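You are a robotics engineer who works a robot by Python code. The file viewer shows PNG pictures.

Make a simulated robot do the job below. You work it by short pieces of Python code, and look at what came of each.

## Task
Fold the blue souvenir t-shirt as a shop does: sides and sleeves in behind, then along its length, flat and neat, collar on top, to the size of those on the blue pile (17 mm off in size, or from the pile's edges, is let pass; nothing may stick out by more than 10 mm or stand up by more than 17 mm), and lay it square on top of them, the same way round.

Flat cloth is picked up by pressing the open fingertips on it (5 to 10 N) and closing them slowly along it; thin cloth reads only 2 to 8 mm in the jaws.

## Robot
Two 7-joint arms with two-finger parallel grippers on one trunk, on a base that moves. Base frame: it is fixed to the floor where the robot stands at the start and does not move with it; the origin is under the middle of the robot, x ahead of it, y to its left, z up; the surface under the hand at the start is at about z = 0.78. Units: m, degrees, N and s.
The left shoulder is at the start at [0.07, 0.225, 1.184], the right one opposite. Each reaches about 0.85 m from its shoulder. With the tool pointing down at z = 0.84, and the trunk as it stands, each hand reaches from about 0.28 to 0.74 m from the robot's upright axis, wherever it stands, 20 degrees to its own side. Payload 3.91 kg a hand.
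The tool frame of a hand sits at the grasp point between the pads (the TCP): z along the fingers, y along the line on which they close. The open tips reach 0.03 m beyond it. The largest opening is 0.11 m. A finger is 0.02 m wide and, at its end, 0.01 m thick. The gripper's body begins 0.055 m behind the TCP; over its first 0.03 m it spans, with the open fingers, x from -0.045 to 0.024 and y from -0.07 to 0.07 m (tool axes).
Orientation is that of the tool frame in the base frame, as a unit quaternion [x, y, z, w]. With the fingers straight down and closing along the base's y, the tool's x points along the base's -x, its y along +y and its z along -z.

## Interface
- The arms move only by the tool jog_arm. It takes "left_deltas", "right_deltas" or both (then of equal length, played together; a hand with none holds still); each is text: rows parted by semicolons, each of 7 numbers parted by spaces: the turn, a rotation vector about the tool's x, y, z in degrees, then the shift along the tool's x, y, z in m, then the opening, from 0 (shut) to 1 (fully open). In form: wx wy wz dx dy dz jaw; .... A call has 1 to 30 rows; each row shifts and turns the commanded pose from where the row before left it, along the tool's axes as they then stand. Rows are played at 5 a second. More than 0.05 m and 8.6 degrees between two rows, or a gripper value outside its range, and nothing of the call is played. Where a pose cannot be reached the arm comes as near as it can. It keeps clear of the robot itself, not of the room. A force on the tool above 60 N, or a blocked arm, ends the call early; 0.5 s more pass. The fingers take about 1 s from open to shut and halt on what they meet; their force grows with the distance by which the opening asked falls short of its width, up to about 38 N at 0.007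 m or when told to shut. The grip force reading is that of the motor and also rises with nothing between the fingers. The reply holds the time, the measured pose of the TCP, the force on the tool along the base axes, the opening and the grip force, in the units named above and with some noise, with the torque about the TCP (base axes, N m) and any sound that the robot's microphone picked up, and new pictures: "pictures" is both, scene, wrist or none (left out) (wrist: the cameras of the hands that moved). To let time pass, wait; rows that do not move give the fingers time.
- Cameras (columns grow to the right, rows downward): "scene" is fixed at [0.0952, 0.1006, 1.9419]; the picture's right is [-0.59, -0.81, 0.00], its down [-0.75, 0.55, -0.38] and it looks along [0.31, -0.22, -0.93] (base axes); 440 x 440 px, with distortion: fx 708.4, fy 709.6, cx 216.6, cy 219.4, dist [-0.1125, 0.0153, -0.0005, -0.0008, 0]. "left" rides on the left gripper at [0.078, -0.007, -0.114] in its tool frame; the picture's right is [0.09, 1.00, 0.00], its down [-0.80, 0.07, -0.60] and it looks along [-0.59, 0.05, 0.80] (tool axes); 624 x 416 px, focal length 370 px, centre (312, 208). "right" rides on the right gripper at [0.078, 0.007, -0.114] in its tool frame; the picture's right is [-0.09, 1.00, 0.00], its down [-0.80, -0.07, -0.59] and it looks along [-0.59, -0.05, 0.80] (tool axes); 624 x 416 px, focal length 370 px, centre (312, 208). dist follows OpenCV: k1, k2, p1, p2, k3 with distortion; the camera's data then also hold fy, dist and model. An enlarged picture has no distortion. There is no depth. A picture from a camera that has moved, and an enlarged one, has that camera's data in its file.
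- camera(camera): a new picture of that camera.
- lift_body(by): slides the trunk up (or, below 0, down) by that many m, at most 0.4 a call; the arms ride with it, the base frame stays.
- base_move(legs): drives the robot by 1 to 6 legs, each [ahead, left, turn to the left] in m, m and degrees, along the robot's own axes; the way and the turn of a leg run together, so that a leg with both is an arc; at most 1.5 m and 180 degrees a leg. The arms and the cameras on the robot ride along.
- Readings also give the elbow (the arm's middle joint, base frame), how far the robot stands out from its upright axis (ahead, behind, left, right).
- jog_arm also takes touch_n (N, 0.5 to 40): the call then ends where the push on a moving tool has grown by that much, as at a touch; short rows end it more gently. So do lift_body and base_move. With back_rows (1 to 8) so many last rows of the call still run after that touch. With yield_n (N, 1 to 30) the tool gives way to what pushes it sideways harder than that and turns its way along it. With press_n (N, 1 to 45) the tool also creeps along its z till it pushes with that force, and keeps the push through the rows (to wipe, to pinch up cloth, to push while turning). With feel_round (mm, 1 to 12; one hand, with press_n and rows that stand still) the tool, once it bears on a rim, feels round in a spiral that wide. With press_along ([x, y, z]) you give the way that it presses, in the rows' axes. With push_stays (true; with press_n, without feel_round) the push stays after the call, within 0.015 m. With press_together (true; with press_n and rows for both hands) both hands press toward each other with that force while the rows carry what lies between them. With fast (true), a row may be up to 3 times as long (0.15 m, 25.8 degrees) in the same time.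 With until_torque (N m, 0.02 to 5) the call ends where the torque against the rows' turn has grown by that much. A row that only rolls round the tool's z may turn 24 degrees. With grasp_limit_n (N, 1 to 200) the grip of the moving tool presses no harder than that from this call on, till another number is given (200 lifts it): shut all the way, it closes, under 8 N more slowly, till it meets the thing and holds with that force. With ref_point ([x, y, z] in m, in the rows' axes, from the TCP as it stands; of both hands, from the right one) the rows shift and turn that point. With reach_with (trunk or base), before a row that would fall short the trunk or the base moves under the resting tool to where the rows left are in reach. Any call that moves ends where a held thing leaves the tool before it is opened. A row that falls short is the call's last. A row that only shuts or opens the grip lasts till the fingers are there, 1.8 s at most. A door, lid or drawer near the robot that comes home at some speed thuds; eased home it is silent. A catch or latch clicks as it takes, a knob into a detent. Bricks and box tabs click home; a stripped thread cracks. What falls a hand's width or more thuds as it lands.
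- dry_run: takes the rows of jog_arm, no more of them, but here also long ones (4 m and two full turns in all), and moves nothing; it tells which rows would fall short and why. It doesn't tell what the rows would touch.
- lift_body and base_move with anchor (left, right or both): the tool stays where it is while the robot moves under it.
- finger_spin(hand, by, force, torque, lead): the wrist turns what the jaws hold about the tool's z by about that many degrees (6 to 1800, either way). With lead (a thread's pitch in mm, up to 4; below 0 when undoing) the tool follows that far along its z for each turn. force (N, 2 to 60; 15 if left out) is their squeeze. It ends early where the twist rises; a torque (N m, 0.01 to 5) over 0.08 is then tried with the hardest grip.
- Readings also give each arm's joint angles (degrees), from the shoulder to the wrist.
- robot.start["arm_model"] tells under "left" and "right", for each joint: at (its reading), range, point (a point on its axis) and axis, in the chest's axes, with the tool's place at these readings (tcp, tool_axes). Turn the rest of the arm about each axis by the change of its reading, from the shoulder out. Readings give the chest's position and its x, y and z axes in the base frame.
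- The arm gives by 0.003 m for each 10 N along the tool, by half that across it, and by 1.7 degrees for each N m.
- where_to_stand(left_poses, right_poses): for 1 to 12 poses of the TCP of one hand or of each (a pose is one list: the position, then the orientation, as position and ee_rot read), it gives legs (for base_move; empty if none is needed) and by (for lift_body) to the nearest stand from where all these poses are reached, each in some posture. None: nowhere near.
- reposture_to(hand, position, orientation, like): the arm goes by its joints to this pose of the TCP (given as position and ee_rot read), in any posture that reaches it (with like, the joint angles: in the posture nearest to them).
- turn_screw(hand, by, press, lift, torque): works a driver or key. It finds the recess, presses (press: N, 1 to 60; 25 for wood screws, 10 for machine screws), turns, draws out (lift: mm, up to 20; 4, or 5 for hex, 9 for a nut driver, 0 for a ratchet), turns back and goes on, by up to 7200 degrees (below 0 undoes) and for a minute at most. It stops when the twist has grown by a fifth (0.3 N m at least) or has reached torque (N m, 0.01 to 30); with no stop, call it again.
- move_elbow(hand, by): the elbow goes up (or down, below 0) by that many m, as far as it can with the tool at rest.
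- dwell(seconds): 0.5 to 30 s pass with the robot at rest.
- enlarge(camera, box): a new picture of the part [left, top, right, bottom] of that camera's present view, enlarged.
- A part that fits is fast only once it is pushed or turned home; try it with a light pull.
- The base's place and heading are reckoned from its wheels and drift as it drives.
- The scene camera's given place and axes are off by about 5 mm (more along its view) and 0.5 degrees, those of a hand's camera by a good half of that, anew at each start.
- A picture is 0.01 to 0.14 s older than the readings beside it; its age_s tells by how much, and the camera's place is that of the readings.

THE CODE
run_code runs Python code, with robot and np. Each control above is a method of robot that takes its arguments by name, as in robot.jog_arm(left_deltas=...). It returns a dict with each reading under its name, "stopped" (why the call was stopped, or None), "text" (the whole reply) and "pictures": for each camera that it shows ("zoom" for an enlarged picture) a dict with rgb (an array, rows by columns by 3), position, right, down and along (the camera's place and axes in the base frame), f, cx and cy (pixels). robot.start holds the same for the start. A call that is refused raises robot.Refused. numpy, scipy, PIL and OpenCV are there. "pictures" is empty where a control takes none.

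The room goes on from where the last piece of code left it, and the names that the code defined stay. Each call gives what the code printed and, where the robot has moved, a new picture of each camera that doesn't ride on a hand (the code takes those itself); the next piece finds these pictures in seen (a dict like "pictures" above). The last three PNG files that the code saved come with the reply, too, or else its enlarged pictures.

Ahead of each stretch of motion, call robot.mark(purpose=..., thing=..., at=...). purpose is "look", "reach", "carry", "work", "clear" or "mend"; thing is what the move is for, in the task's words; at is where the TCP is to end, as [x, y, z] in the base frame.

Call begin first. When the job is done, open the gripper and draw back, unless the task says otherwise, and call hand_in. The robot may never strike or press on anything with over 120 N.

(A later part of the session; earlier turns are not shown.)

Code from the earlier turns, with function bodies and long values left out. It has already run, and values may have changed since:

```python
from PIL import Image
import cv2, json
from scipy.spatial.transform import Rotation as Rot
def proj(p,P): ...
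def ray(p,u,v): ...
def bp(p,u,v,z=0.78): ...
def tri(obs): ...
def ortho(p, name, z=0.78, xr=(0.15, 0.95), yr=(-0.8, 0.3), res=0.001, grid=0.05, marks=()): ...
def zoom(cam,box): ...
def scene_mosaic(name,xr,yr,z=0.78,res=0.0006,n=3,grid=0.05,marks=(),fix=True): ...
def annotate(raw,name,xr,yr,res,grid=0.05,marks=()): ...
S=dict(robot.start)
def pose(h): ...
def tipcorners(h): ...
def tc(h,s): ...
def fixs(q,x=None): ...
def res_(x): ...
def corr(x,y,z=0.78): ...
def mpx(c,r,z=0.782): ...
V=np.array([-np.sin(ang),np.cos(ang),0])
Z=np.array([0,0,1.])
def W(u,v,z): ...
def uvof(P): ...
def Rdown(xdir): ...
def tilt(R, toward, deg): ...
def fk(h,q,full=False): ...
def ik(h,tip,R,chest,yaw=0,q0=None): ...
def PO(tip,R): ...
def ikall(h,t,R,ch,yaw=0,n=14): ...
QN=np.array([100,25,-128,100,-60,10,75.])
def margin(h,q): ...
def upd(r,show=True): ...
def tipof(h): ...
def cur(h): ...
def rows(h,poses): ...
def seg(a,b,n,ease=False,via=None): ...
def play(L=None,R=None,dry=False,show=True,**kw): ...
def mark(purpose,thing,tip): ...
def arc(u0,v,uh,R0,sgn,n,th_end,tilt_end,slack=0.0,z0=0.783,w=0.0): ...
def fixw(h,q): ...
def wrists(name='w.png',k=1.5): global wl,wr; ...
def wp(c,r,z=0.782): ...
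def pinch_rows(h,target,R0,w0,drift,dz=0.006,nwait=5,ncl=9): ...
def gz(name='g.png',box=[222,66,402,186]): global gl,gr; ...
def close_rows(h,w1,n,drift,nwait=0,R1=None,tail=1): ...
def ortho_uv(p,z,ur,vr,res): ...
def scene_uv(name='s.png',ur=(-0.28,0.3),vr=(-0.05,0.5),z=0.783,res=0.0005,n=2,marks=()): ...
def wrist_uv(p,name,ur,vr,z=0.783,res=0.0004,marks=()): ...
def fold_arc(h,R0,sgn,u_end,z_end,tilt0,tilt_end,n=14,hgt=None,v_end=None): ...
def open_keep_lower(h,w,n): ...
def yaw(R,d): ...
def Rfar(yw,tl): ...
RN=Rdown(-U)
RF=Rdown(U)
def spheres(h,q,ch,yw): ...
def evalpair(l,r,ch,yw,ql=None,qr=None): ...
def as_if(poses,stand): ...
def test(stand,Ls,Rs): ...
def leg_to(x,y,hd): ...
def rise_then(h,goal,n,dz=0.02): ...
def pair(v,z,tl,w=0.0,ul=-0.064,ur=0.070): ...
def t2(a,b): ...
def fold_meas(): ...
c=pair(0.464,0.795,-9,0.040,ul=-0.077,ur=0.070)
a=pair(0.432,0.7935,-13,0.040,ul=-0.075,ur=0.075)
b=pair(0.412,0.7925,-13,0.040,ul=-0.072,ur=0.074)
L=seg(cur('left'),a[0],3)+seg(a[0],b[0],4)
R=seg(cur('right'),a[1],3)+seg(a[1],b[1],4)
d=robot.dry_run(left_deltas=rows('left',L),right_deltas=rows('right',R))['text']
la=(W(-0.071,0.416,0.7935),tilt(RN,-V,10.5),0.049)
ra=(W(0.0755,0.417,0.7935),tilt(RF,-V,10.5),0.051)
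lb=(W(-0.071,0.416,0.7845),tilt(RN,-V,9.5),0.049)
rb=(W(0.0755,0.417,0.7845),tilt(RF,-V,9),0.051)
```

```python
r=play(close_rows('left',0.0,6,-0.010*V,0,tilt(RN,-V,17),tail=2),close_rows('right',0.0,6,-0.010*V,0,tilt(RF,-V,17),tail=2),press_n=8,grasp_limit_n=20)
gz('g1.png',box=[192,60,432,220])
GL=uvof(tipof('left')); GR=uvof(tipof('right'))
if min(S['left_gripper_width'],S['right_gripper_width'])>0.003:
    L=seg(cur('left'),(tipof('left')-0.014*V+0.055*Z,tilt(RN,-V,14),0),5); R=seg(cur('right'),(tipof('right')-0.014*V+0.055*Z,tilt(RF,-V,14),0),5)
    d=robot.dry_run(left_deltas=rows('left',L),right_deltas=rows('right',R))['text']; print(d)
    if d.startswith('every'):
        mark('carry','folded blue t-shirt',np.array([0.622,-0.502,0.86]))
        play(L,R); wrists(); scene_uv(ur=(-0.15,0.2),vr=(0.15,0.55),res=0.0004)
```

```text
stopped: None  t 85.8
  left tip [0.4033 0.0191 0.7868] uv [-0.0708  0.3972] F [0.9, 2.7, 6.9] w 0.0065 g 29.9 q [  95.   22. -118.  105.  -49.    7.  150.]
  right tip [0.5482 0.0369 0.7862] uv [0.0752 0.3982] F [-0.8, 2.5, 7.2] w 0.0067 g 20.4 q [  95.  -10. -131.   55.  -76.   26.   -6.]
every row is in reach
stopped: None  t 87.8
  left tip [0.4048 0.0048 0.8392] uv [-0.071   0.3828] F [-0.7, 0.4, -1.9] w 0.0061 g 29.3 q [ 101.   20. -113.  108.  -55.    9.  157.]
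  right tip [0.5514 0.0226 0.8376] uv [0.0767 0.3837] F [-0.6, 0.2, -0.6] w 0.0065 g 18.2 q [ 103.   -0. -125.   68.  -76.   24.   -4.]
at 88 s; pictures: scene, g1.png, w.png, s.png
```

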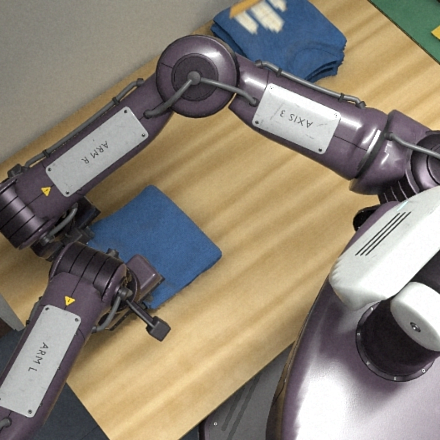

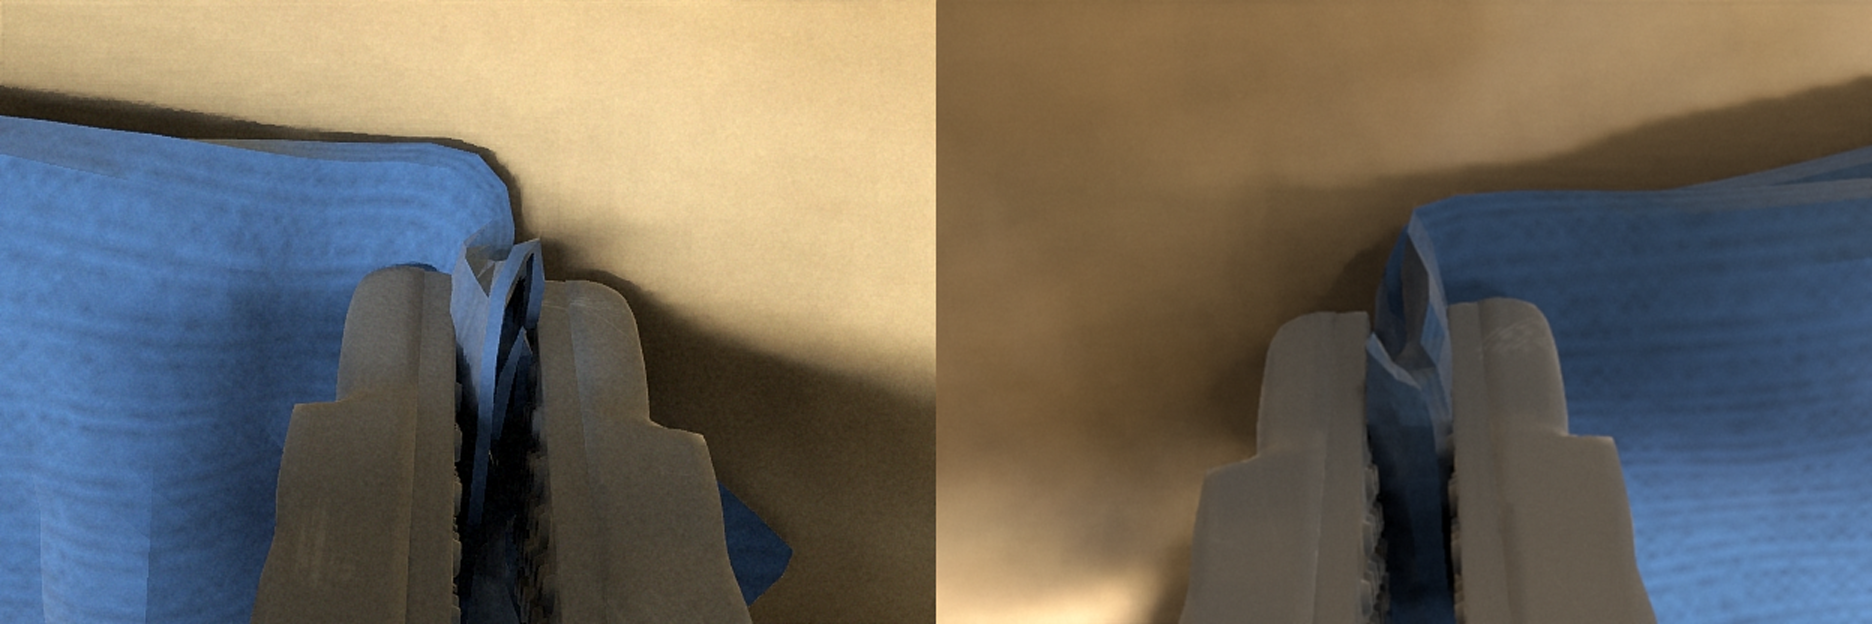

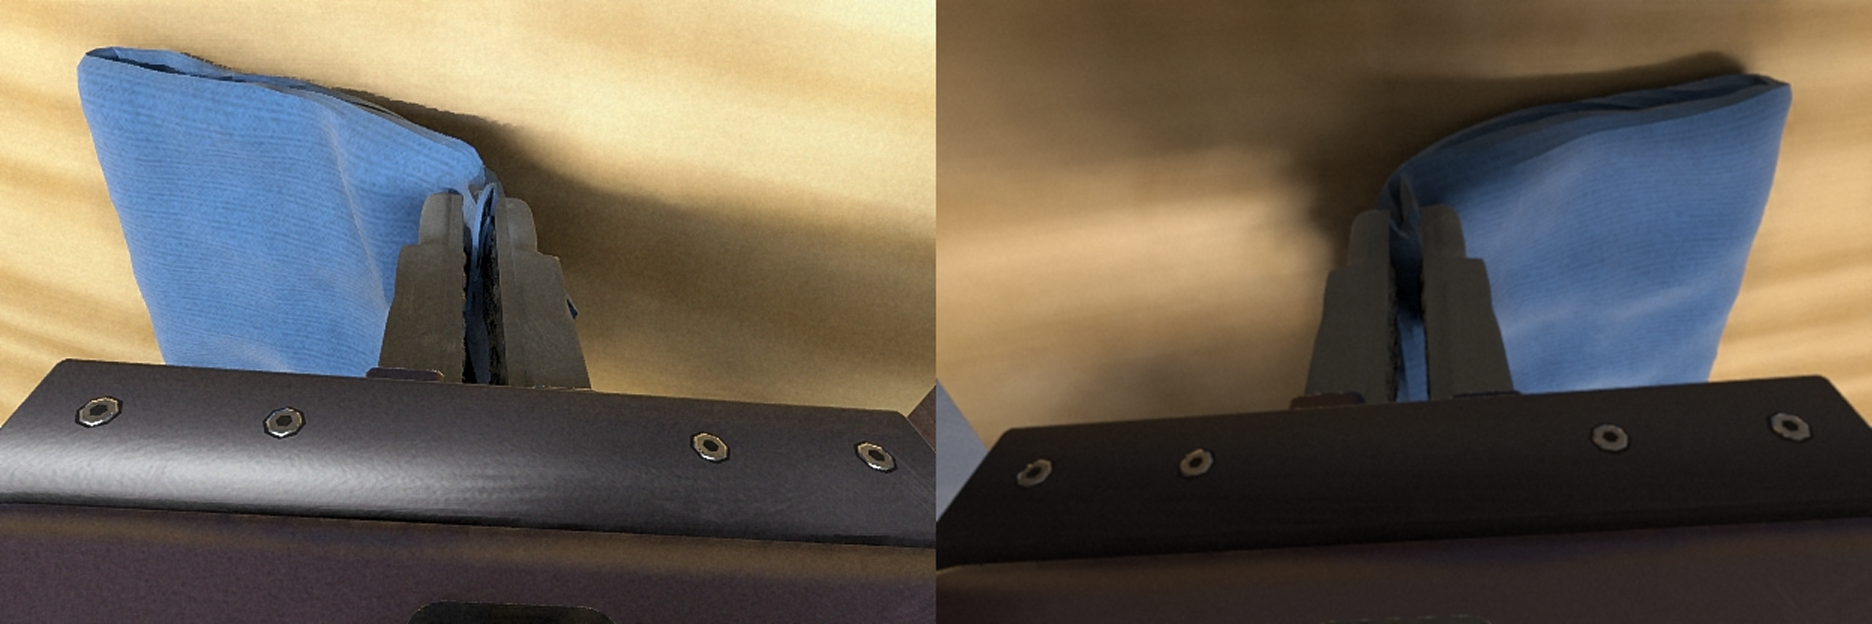

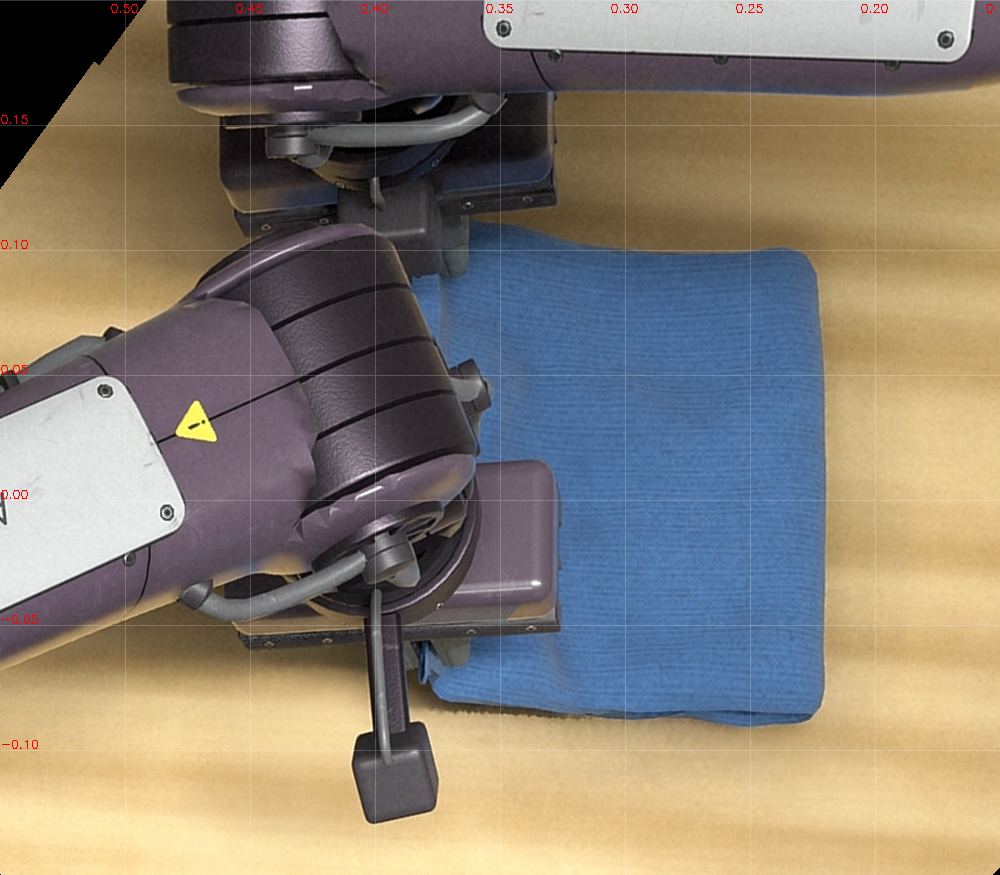

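```python
X=np.array([1.,0,0]); Y=np.array([0,1.,0]); SP=0.1465
def hold(c,hd,tl,w=0.0,sp=None):
    # c: mid tip point, hd: heading (deg) that the shirt's front faces, tl: fingers lean towards that heading
    f=np.array([np.cos(np.radians(hd)),np.sin(np.radians(hd)),0]); l=np.cross(Z,f); c=np.array(c,float); sp=SP if sp is None else sp
    return (c+l*sp/2,tilt(Rdown(l),f,tl),w),(c-l*sp/2,tilt(Rdown(-l),f,tl),w)
far=hold([0.79,-0.502,1.03],0,20); mid=hold([0.69,-0.502,0.96],0,35); low=hold([0.62,-0.502,0.865],0,45); swp=hold([0.545,-0.502,0.855],0,5)
for st in [(0.10,-0.44,-5),(0.12,-0.44,-5),(0.12,-0.42,-8),(0.14,-0.42,-8)]:
    for cz in (1.184,1.264):
        print(st,cz,[(e['err'],e['m'],e['cl'],e['ql'][3]) for e in [evalpair(*p,(st[0],st[1],cz),st[2],QN,QN) for p in (far,mid,low,swp)]])
```

```text
(0.1, -0.44, -5) 1.184 [(np.float64(0.0), (19, 16), np.float64(-0.004), np.float64(54.0)), (np.float64(0.0), (17, 25), np.float64(0.046), np.float64(99.0)), (np.float64(0.0), (14, 25), np.float64(0.043), np.float64(111.0)), (np.float64(0.0), (16, 19), np.float64(0.035), np.float64(104.0))]
(0.1, -0.44, -5) 1.264 [(np.float64(0.0), (22, 19), np.float64(0.01), np.float64(56.0)), (np.float64(0.0), (23, 28), np.float64(0.047), np.float64(96.0)), (np.float64(0.0), (24, 16), np.float64(0.047), np.float64(103.0)), (np.float64(0.0), (22, 25), np.float64(0.038), np.float64(98.0))]
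(0.12, -0.44, -5) 1.184 [(np.float64(0.0), (16, 22), np.float64(0.004), np.float64(61.0)), (np.float64(0.0), (16, 24), np.float64(0.045), np.float64(103.0)), (np.float64(0.0), (11, 23), np.float64(0.035), np.float64(114.0)), (np.float64(0.0), (16, 18), np.float64(0.036), np.float64(108.0))]
(0.12, -0.44, -5) 1.264 [(np.float64(0.0), (21, 23), np.float64(0.017), np.float64(64.0)), (np.float64(0.0), (21, 28), np.float64(0.047), np.float64(100.0)), (np.float64(0.0), (19, 15), np.float64(0.047), np.float64(105.0)), (np.float64(0.0), (21, 25), np.float64(0.039), np.float64(102.0))]
(0.12, -0.42, -8) 1.184 [(np.float64(0.0), (15, 20), np.float64(0.003), np.float64(62.0)), (np.float64(0.0), (14, 26), np.float64(0.044), np.float64(104.0)), (np.float64(0.0), (9, 24), np.float64(0.038), np.float64(114.0)), (np.float64(0.0), (16, 19), np.float64(0.036), np.float64(108.0))]
(0.12, -0.42, -8) 1.264 [(np.float64(0.0), (20, 22), np.float64(0.015), np.float64(65.0)), (np.float64(0.0), (20, 28), np.float64(0.047), np.float64(100.0)), (np.float64(0.0), (15, 14), np.float64(0.045), np.float64(104.0)), (np.float64(0.0), (21, 25), np.float64(0.038), np.float64(102.0))]
(0.14, -0.42, -8) 1.184 [(np.float64(0.0), (13, 21), np.float64(0.009), np.float64(69.0)), (np.float64(0.0), (13, 24), np.float64(0.043), np.float64(108.0)), (np.float64(0.0), (6, 21), np.float64(0.032), np.float64(116.0)), (np.float64(0.0), (15, 19), np.float64(0.036), np.float64(112.0))]
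(0.14, -0.42, -8) 1.264 [(np.float64(0.0), (18, 25), np.float64(0.021), np.float64(71.0)), (np.float64(0.0), (18, 28), np.float64(0.047), np.float64(104.0)), (np.float64(0.0), (11, 13), np.float64(0.037), np.float64(106.0)), (np.float64(0.0), (20, 25), np.float64(0.039), np.float64(105.0))]
at 88 s; pictures: none, as the robot has not moved
```

```python
from scipy.interpolate import PchipInterpolator
def path(keys,ns,w=0.0):
    # keys: rows of [x,y,z,heading,tilt,opening]; ns: row index of each key
    f=PchipInterpolator(ns,np.array(keys,float)); P=[hold(k[:3],k[3],k[4],k[5]) for k in f(np.arange(1,ns[-1]+1))]
    return [p[0] for p in P],[p[1] for p in P]
def midtip(): return (tipof('left')+tipof('right'))/2
def dry(L,R):
    d=robot.dry_run(left_deltas=rows('left',L),right_deltas=rows('right',R))['text']; print(d); return d.startswith('every')
x0,y0,h0=S['robot x, y, heading']; cw=np.array([x0,y0,0])+Rot.from_euler('z',h0,degrees=True).apply([0.54,-0.01,1.045])
keys=[[*midtip(),96.6,-14,0],[*W(0.003,0.335,0.908),96.6,-11,0],[*W(0.003,0.275,0.958),96.6,-5,0],[*W(0.012,0.28,1.0),88,0,0],[*cw,h0+5,5,0]]
L,R=path(keys,[0,4,8,12,24])
if dry(L,R):
    play(L,R); wrists(); gz(box=[162,30,462,230])
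    q=zoom('scene',[0,130,220,350]); Image.fromarray(q['rgb']).resize((880,880),Image.LANCZOS).save('s.png')
```

```text
every row is in reach
stopped: None  t 93.8
  left tip [0.4966 0.1505 1.0439] uv [0.037  0.5169] F [-2.5, 0.2, 0.0] w 0.0061 g 19.7 q [ 137.   11. -128.   89.  -62.   41.   79.]
  right tip [0.576  0.0271 1.0449] uv [0.1017 0.3852] F [0.0, -0.8, 0.3] w 0.0061 g 17.2 q [ 130.   16. -120.   85.  -73.   35.   61.]
at 95 s; pictures: scene, w.png, g.png, s.png
```

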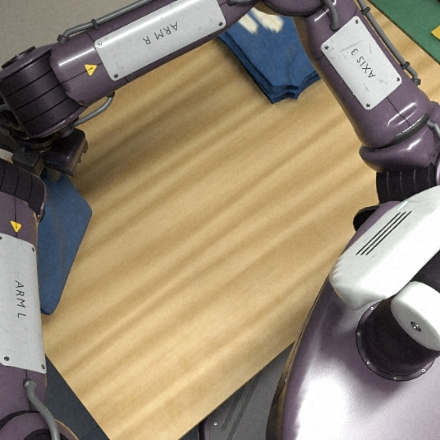

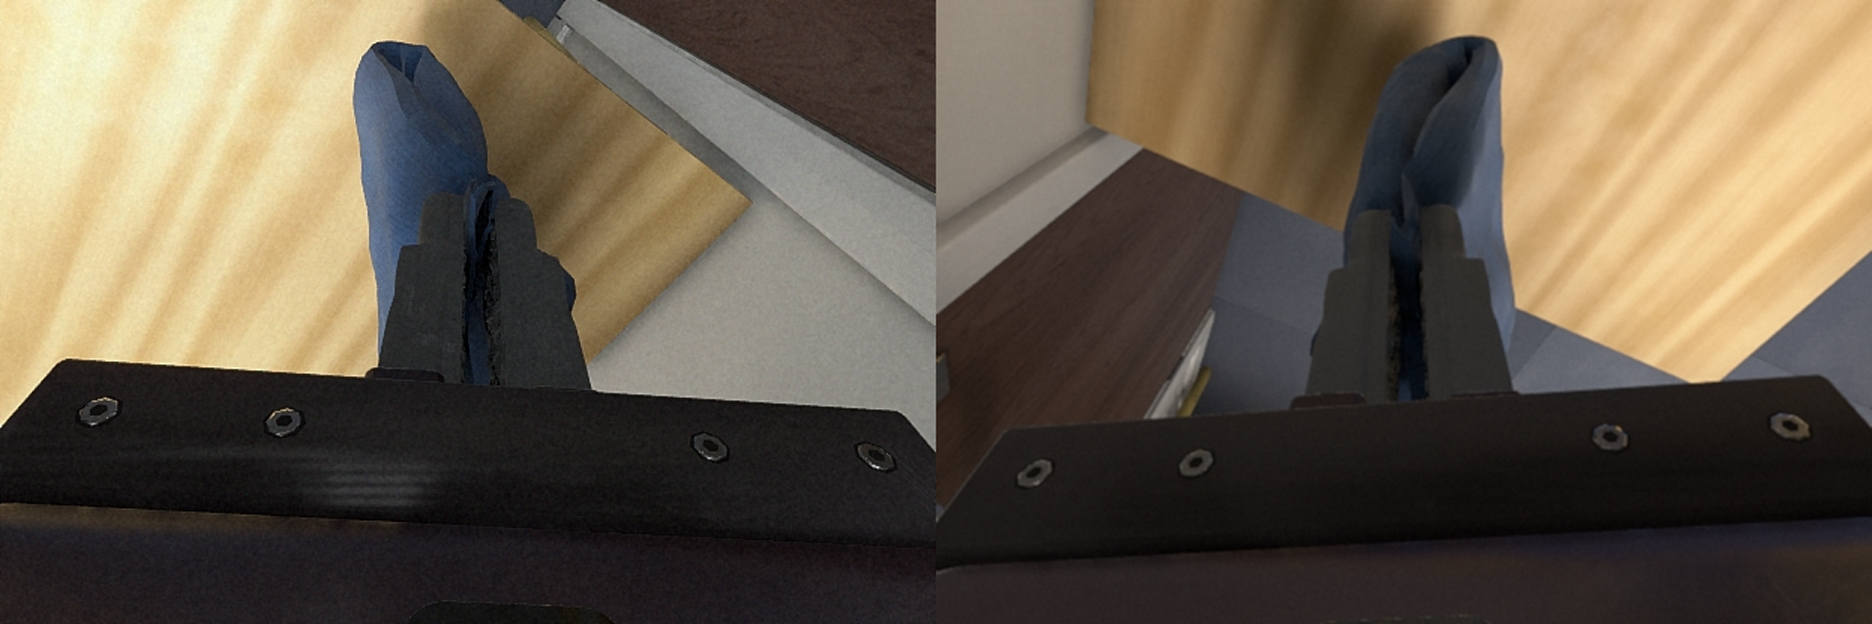

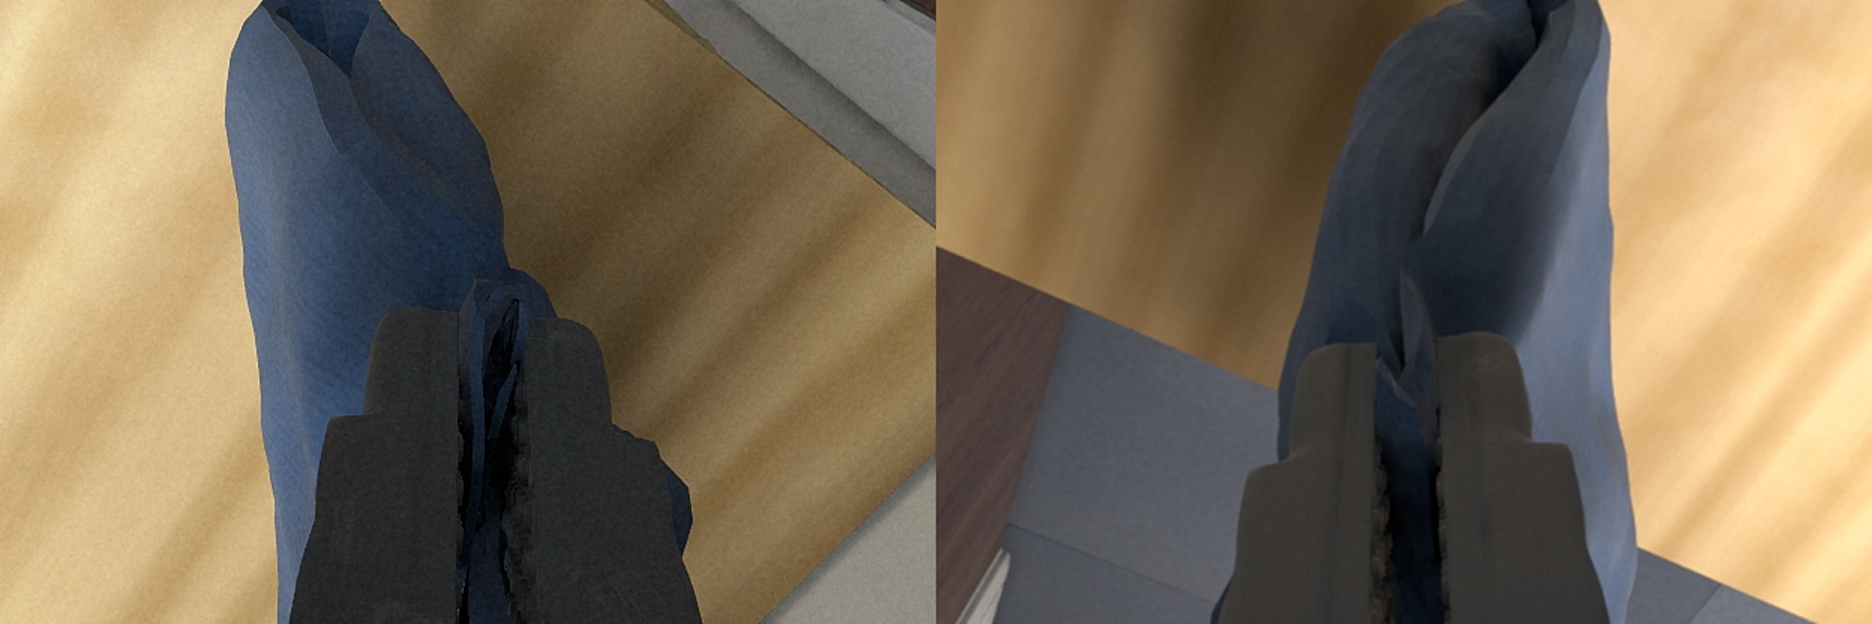

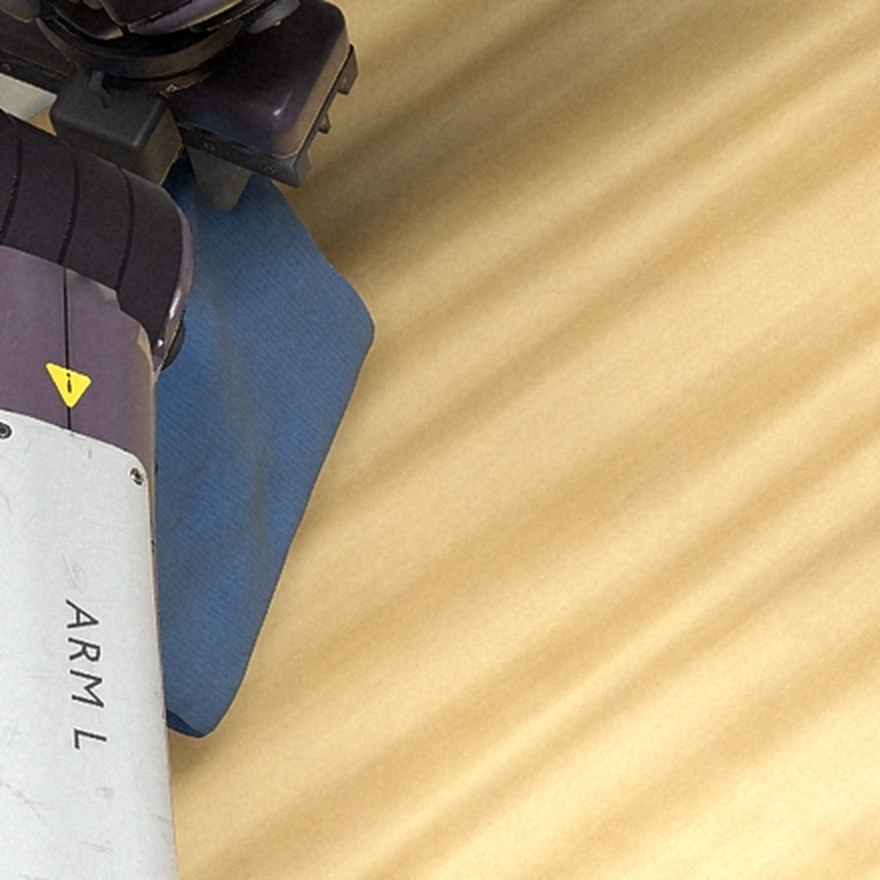

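```python
a=tri([(fixs(q),368/2,325/2),(wr,(1475-936)/1.5,38/1.5)]); b=tri([(fixs(q),200/2,736/2),(wl,398/1.5,43/1.5)]); print(a,b,np.linalg.norm(a[0]-b[0]))
if min(a[0][2],b[0][2])>0.855:
    r=upd(robot.base_move(legs=[leg_to(0.097,-0.44,-5)])); print(S['robot x, y, heading']); wrists()
    q=fixs(zoom('scene',[190,0,370,180])); Image.fromarray(q['rgb']).resize((880,880),Image.LANCZOS).save('s.png')
```

```text
(array([ 0.56898756, -0.00271802,  0.87866755]), [array([-2.6,  0.3]), array([ 2.3, -1.9])]) (array([0.47274707, 0.14369162, 0.8406834 ]), [array([-0.4,  1. ]), array([0.1, 1.1])]) 0.17927858148852593
at 95 s; pictures: none, as the robot has not moved
```

```python
r=upd(robot.base_move(legs=[leg_to(0.097,-0.44,-5)])); print(S['robot x, y, heading']); print([l for l in r['text'].split('\n') if 'sound' in l or 'heard' in l]); wrists()
q=fixs(zoom('scene',[190,0,370,180])); Image.fromarray(q['rgb']).resize((880,880),Image.LANCZOS).save('s.png')
```

```text
stopped: None  t 99.6
  left tip [ 0.6358 -0.4183  1.0438] uv [ 0.1099 -0.0641] F [-2.0, -0.2, -0.9] w 0.0061 g 19.8 q [ 137.   11. -128.   89.  -62.   41.   79.]
  right tip [ 0.6361 -0.5656  1.0444] uv [ 0.0932 -0.2104] F [1.2, -0.1, 0.1] w 0.0058 g 18.4 q [ 130.   15. -120.   85.  -73.   35.   61.]
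[0.0991, -0.4412, -4.6]
[]
at 100 s; pictures: scene, w.png, s.png
```

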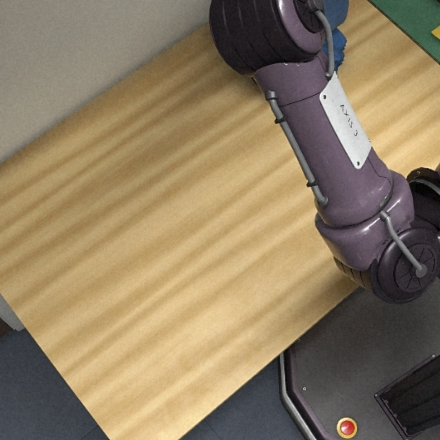

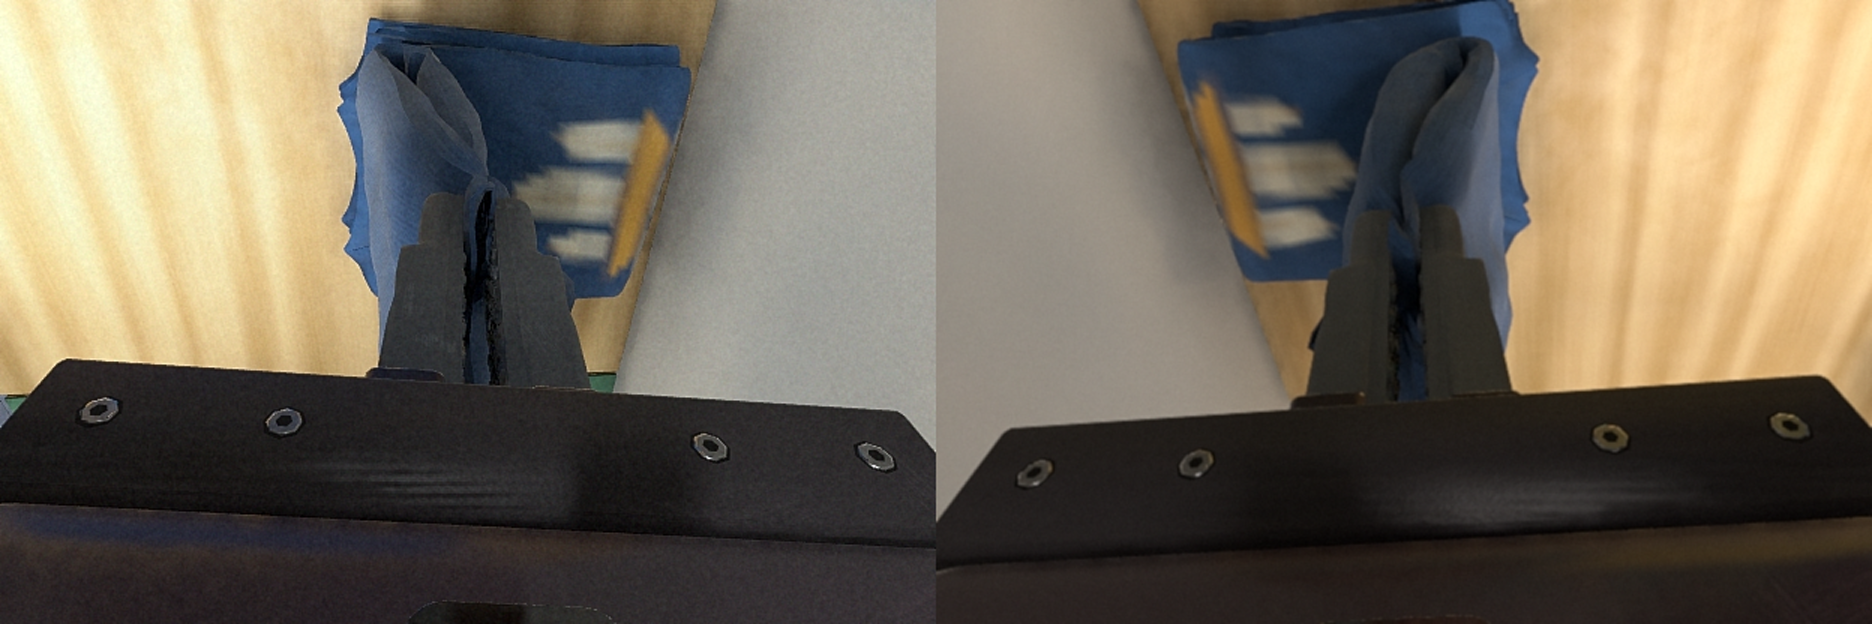

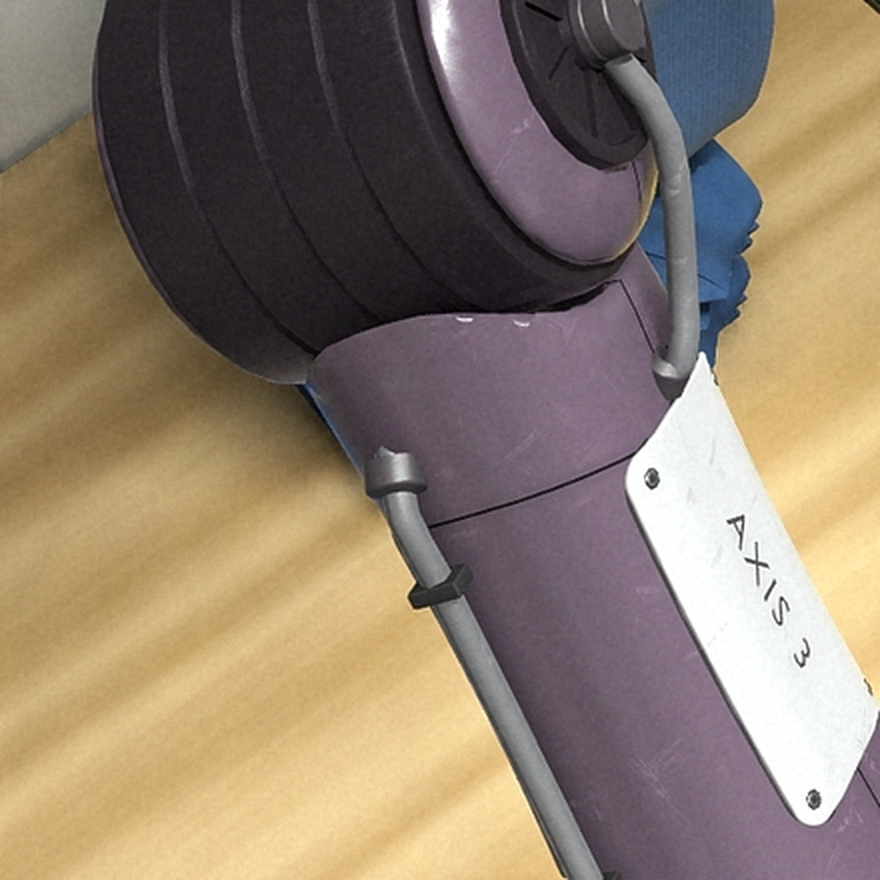

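```python
PL0,PR0=wl,wr
zl0=fixw('left',zoom('left',[190,0,520,220])); zr0=fixw('right',zoom('right',[120,0,450,220]))
def two_ortho(a,b,name,z,xr=(0.53,0.86),yr=(-0.65,-0.35),res=0.0004,marks=()):
    ims=[]
    for p in (a,b):
        annotate(ortho(p,None,z,xr,yr,res,0),name,xr,yr,res,0.05,marks); ims.append(np.array(Image.open(name)))
    Image.fromarray(np.hstack(ims)).save(name)
two_ortho(zl0,zr0,'a.png',0.833)
Image.fromarray(cv2.resize(np.hstack([zl0['rgb'],zr0['rgb']]),None,fx=1.5,fy=1.5,interpolation=cv2.INTER_CUBIC)).save('b.png')
print('wall',[np.round(wp(*c,0.78),4) for c in [(716,2),(616,388),(1135,2),(1287,405)]])
```

```text
wall [array([ 0.8231, -0.3797,  0.78  ]), array([ 0.8497, -0.7414,  0.78  ]), array([ 0.8413, -0.6054,  0.78  ]), array([ 0.8182, -0.2185,  0.78  ])]
at 100 s; pictures: a.png, b.png
```

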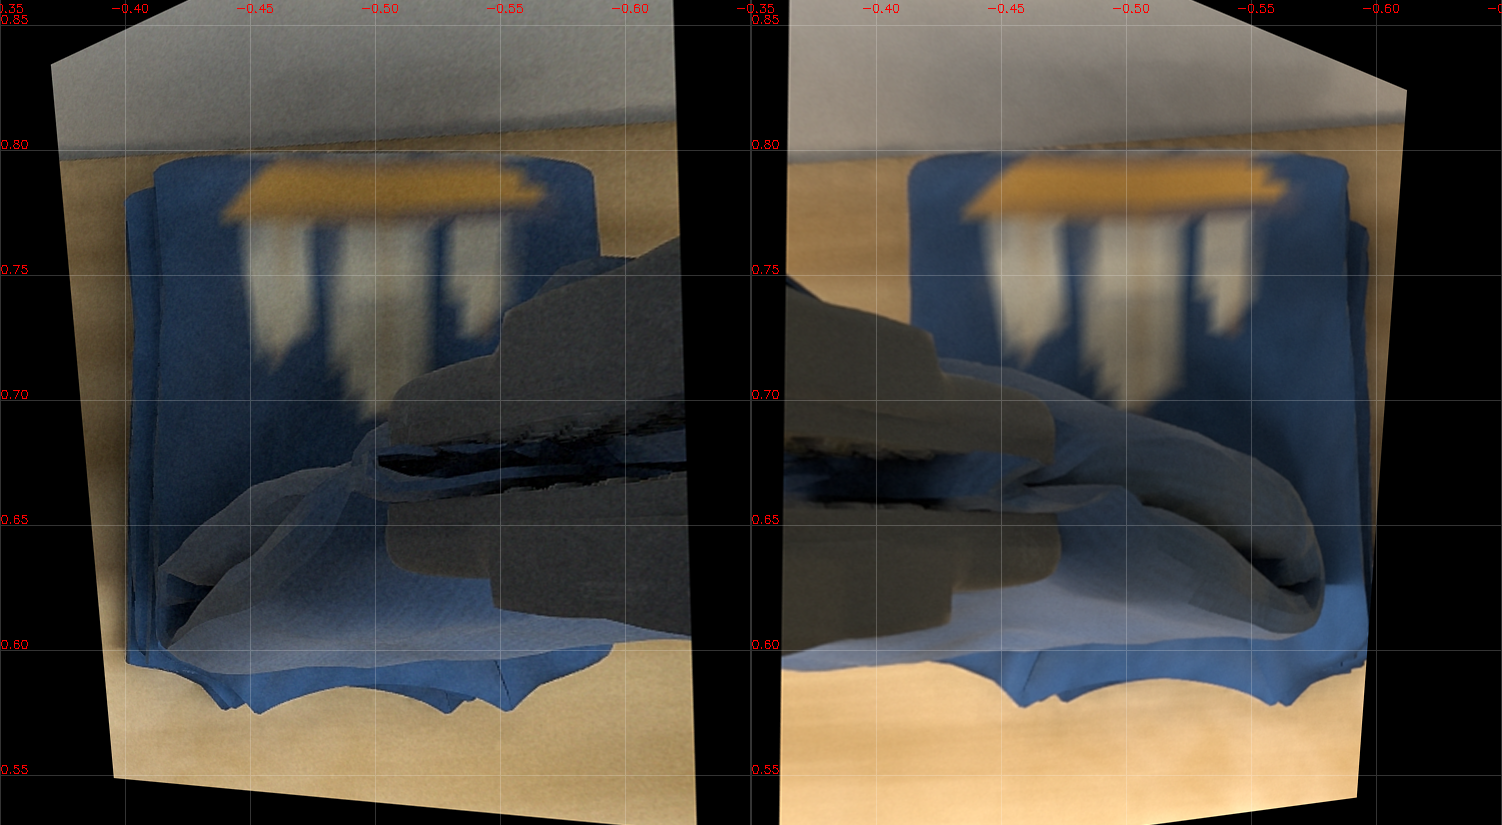

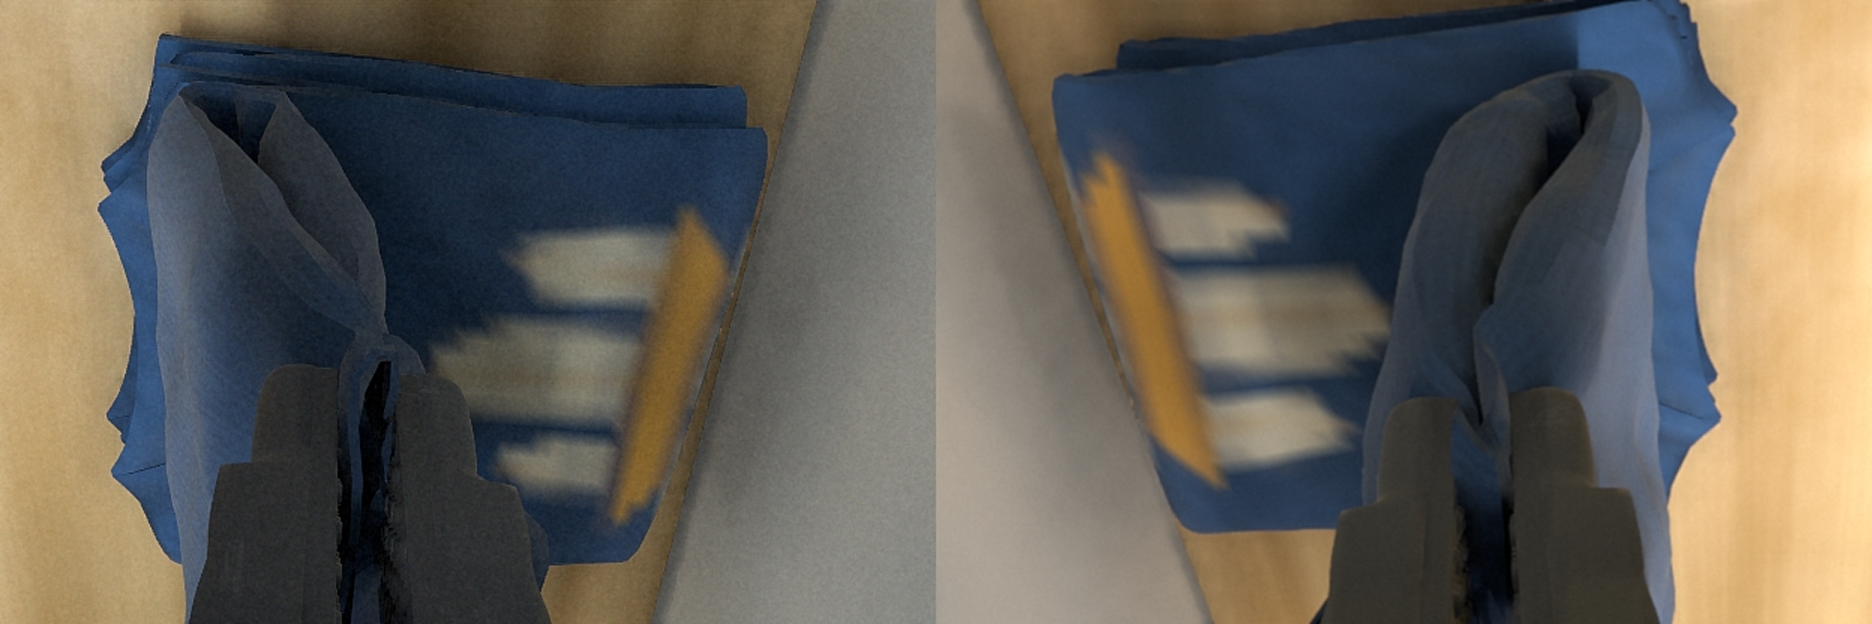

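```python
keys=[[*midtip(),0,5,0],[0.72,-0.500,1.044,0.3,24,0],[0.785,-0.502,1.032,0.3,35,0]]
L,R=path(keys,[0,5,11])
def look(z=0.84):
    wrists(); two_ortho(wl,wr,'a.png',z,marks=[(0.798,-0.412),(0.798,-0.59),(0.594,-0.411),(0.594,-0.593),(0.576,-0.454),(0.576,-0.554)])
if dry(L,R):
    mark('carry','folded blue t-shirt',np.array([0.625,-0.502,0.86]))
    play(L,R); look(0.845)
```

```text
every row is in reach
stopped: None  t 102.9
  left tip [ 0.7847 -0.4284  1.0319] uv [ 0.2566 -0.0912] F [-2.4, 0.7, -0.5] w 0.0058 g 18.6 q [ 126.    9. -128.   80.  -55.    6.   77.]
  right tip [ 0.7854 -0.575   1.0324] uv [ 0.2405 -0.2369] F [-0.6, -0.4, 1.4] w 0.0057 g 18.0 q [ 123.   16. -124.   80.  -53.    5.   62.]
at 103 s; pictures: scene, w.png, a.png
```

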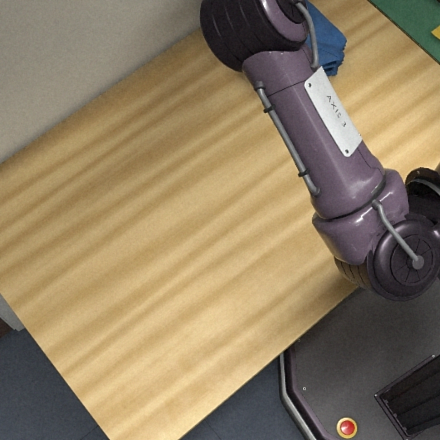

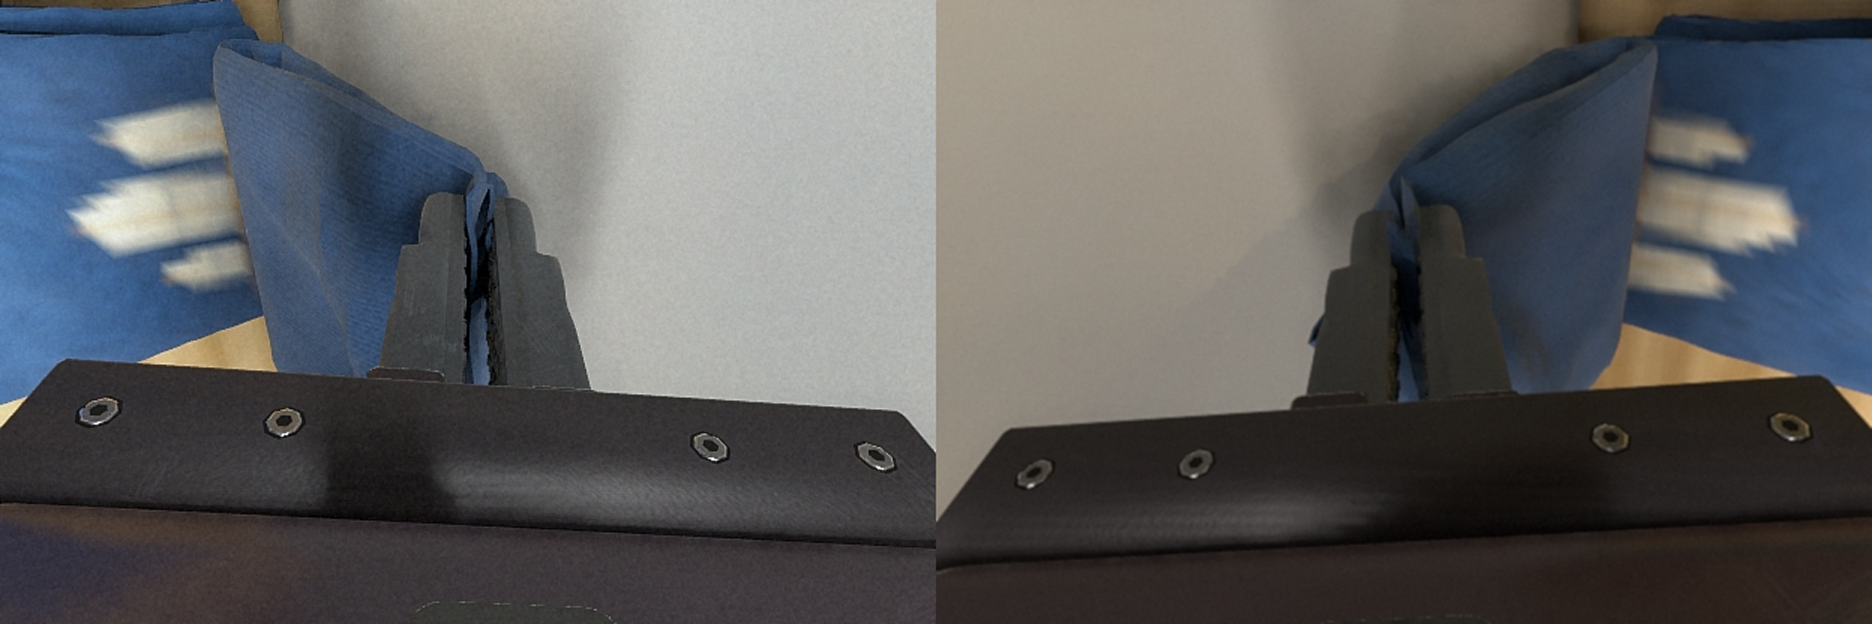

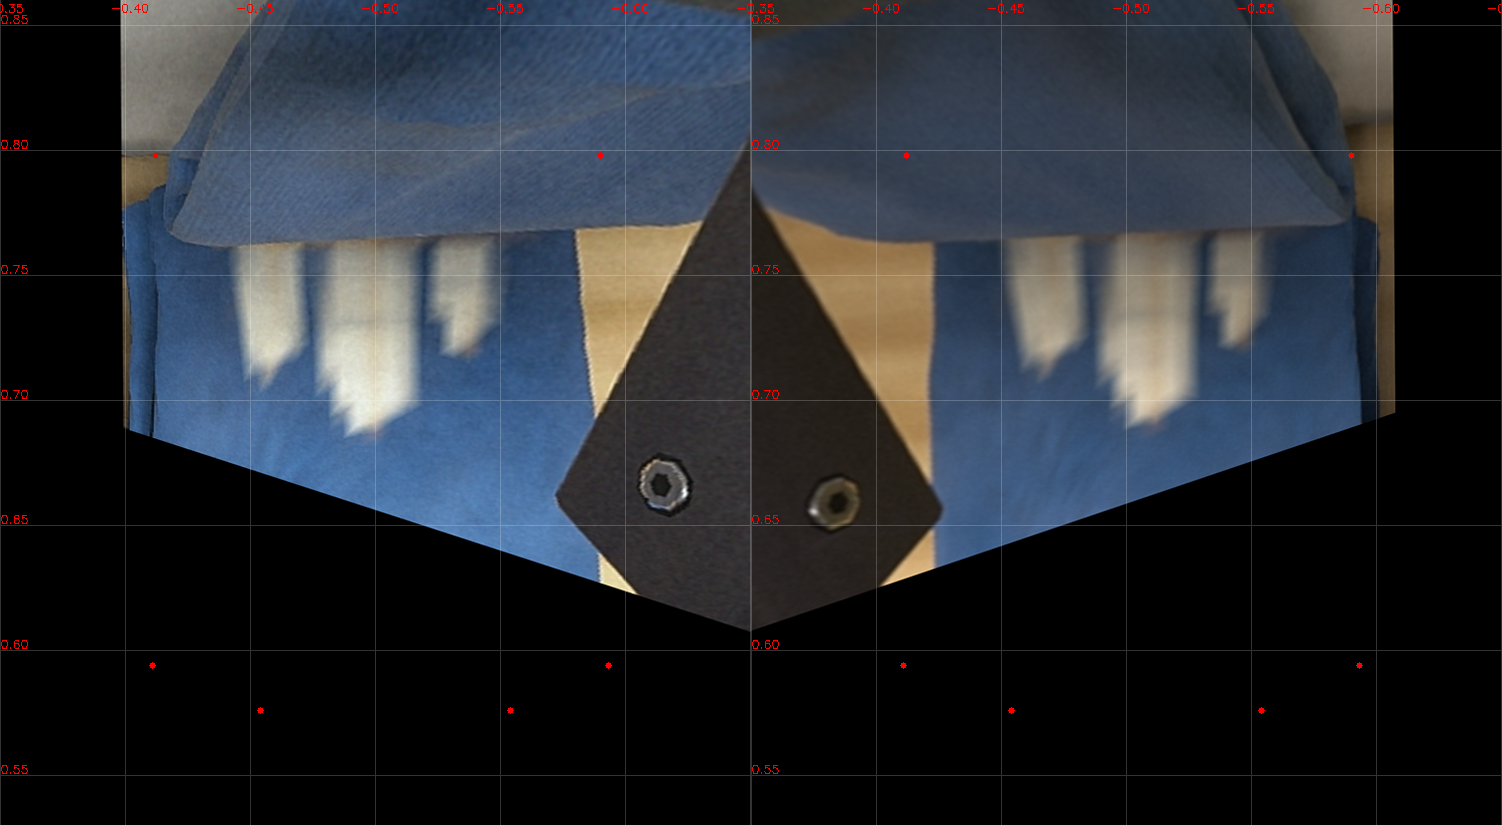

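```python
keys=[[*midtip(),0.3,35,0],[0.798,-0.502,1.021,0,38,0],[0.790,-0.502,1.007,0,38,0],[0.745,-0.502,0.994,0.2,39,0],[0.695,-0.502,0.966,0.3,41,0]]
L,R=path(keys,[0,2,4,8,12])
if dry(L,R):
    play(L,R); look(0.845)
```

```text
every row is in reach
stopped: None  t 107.5
  left tip [ 0.6946 -0.4294  0.9662] uv [ 0.167  -0.0818] F [-0.8, 1.0, -0.4] w 0.0058 g 18.5 q [ 121.   15. -122.  104.  -61.  -18.   91.]
  right tip [ 0.695  -0.5762  0.9652] uv [ 0.1506 -0.2277] F [1.3, -0.9, 1.9] w 0.0057 g 18.1 q [ 120.   26. -124.  108.  -52.  -20.   73.]
at 108 s; pictures: scene, w.png, a.png
```

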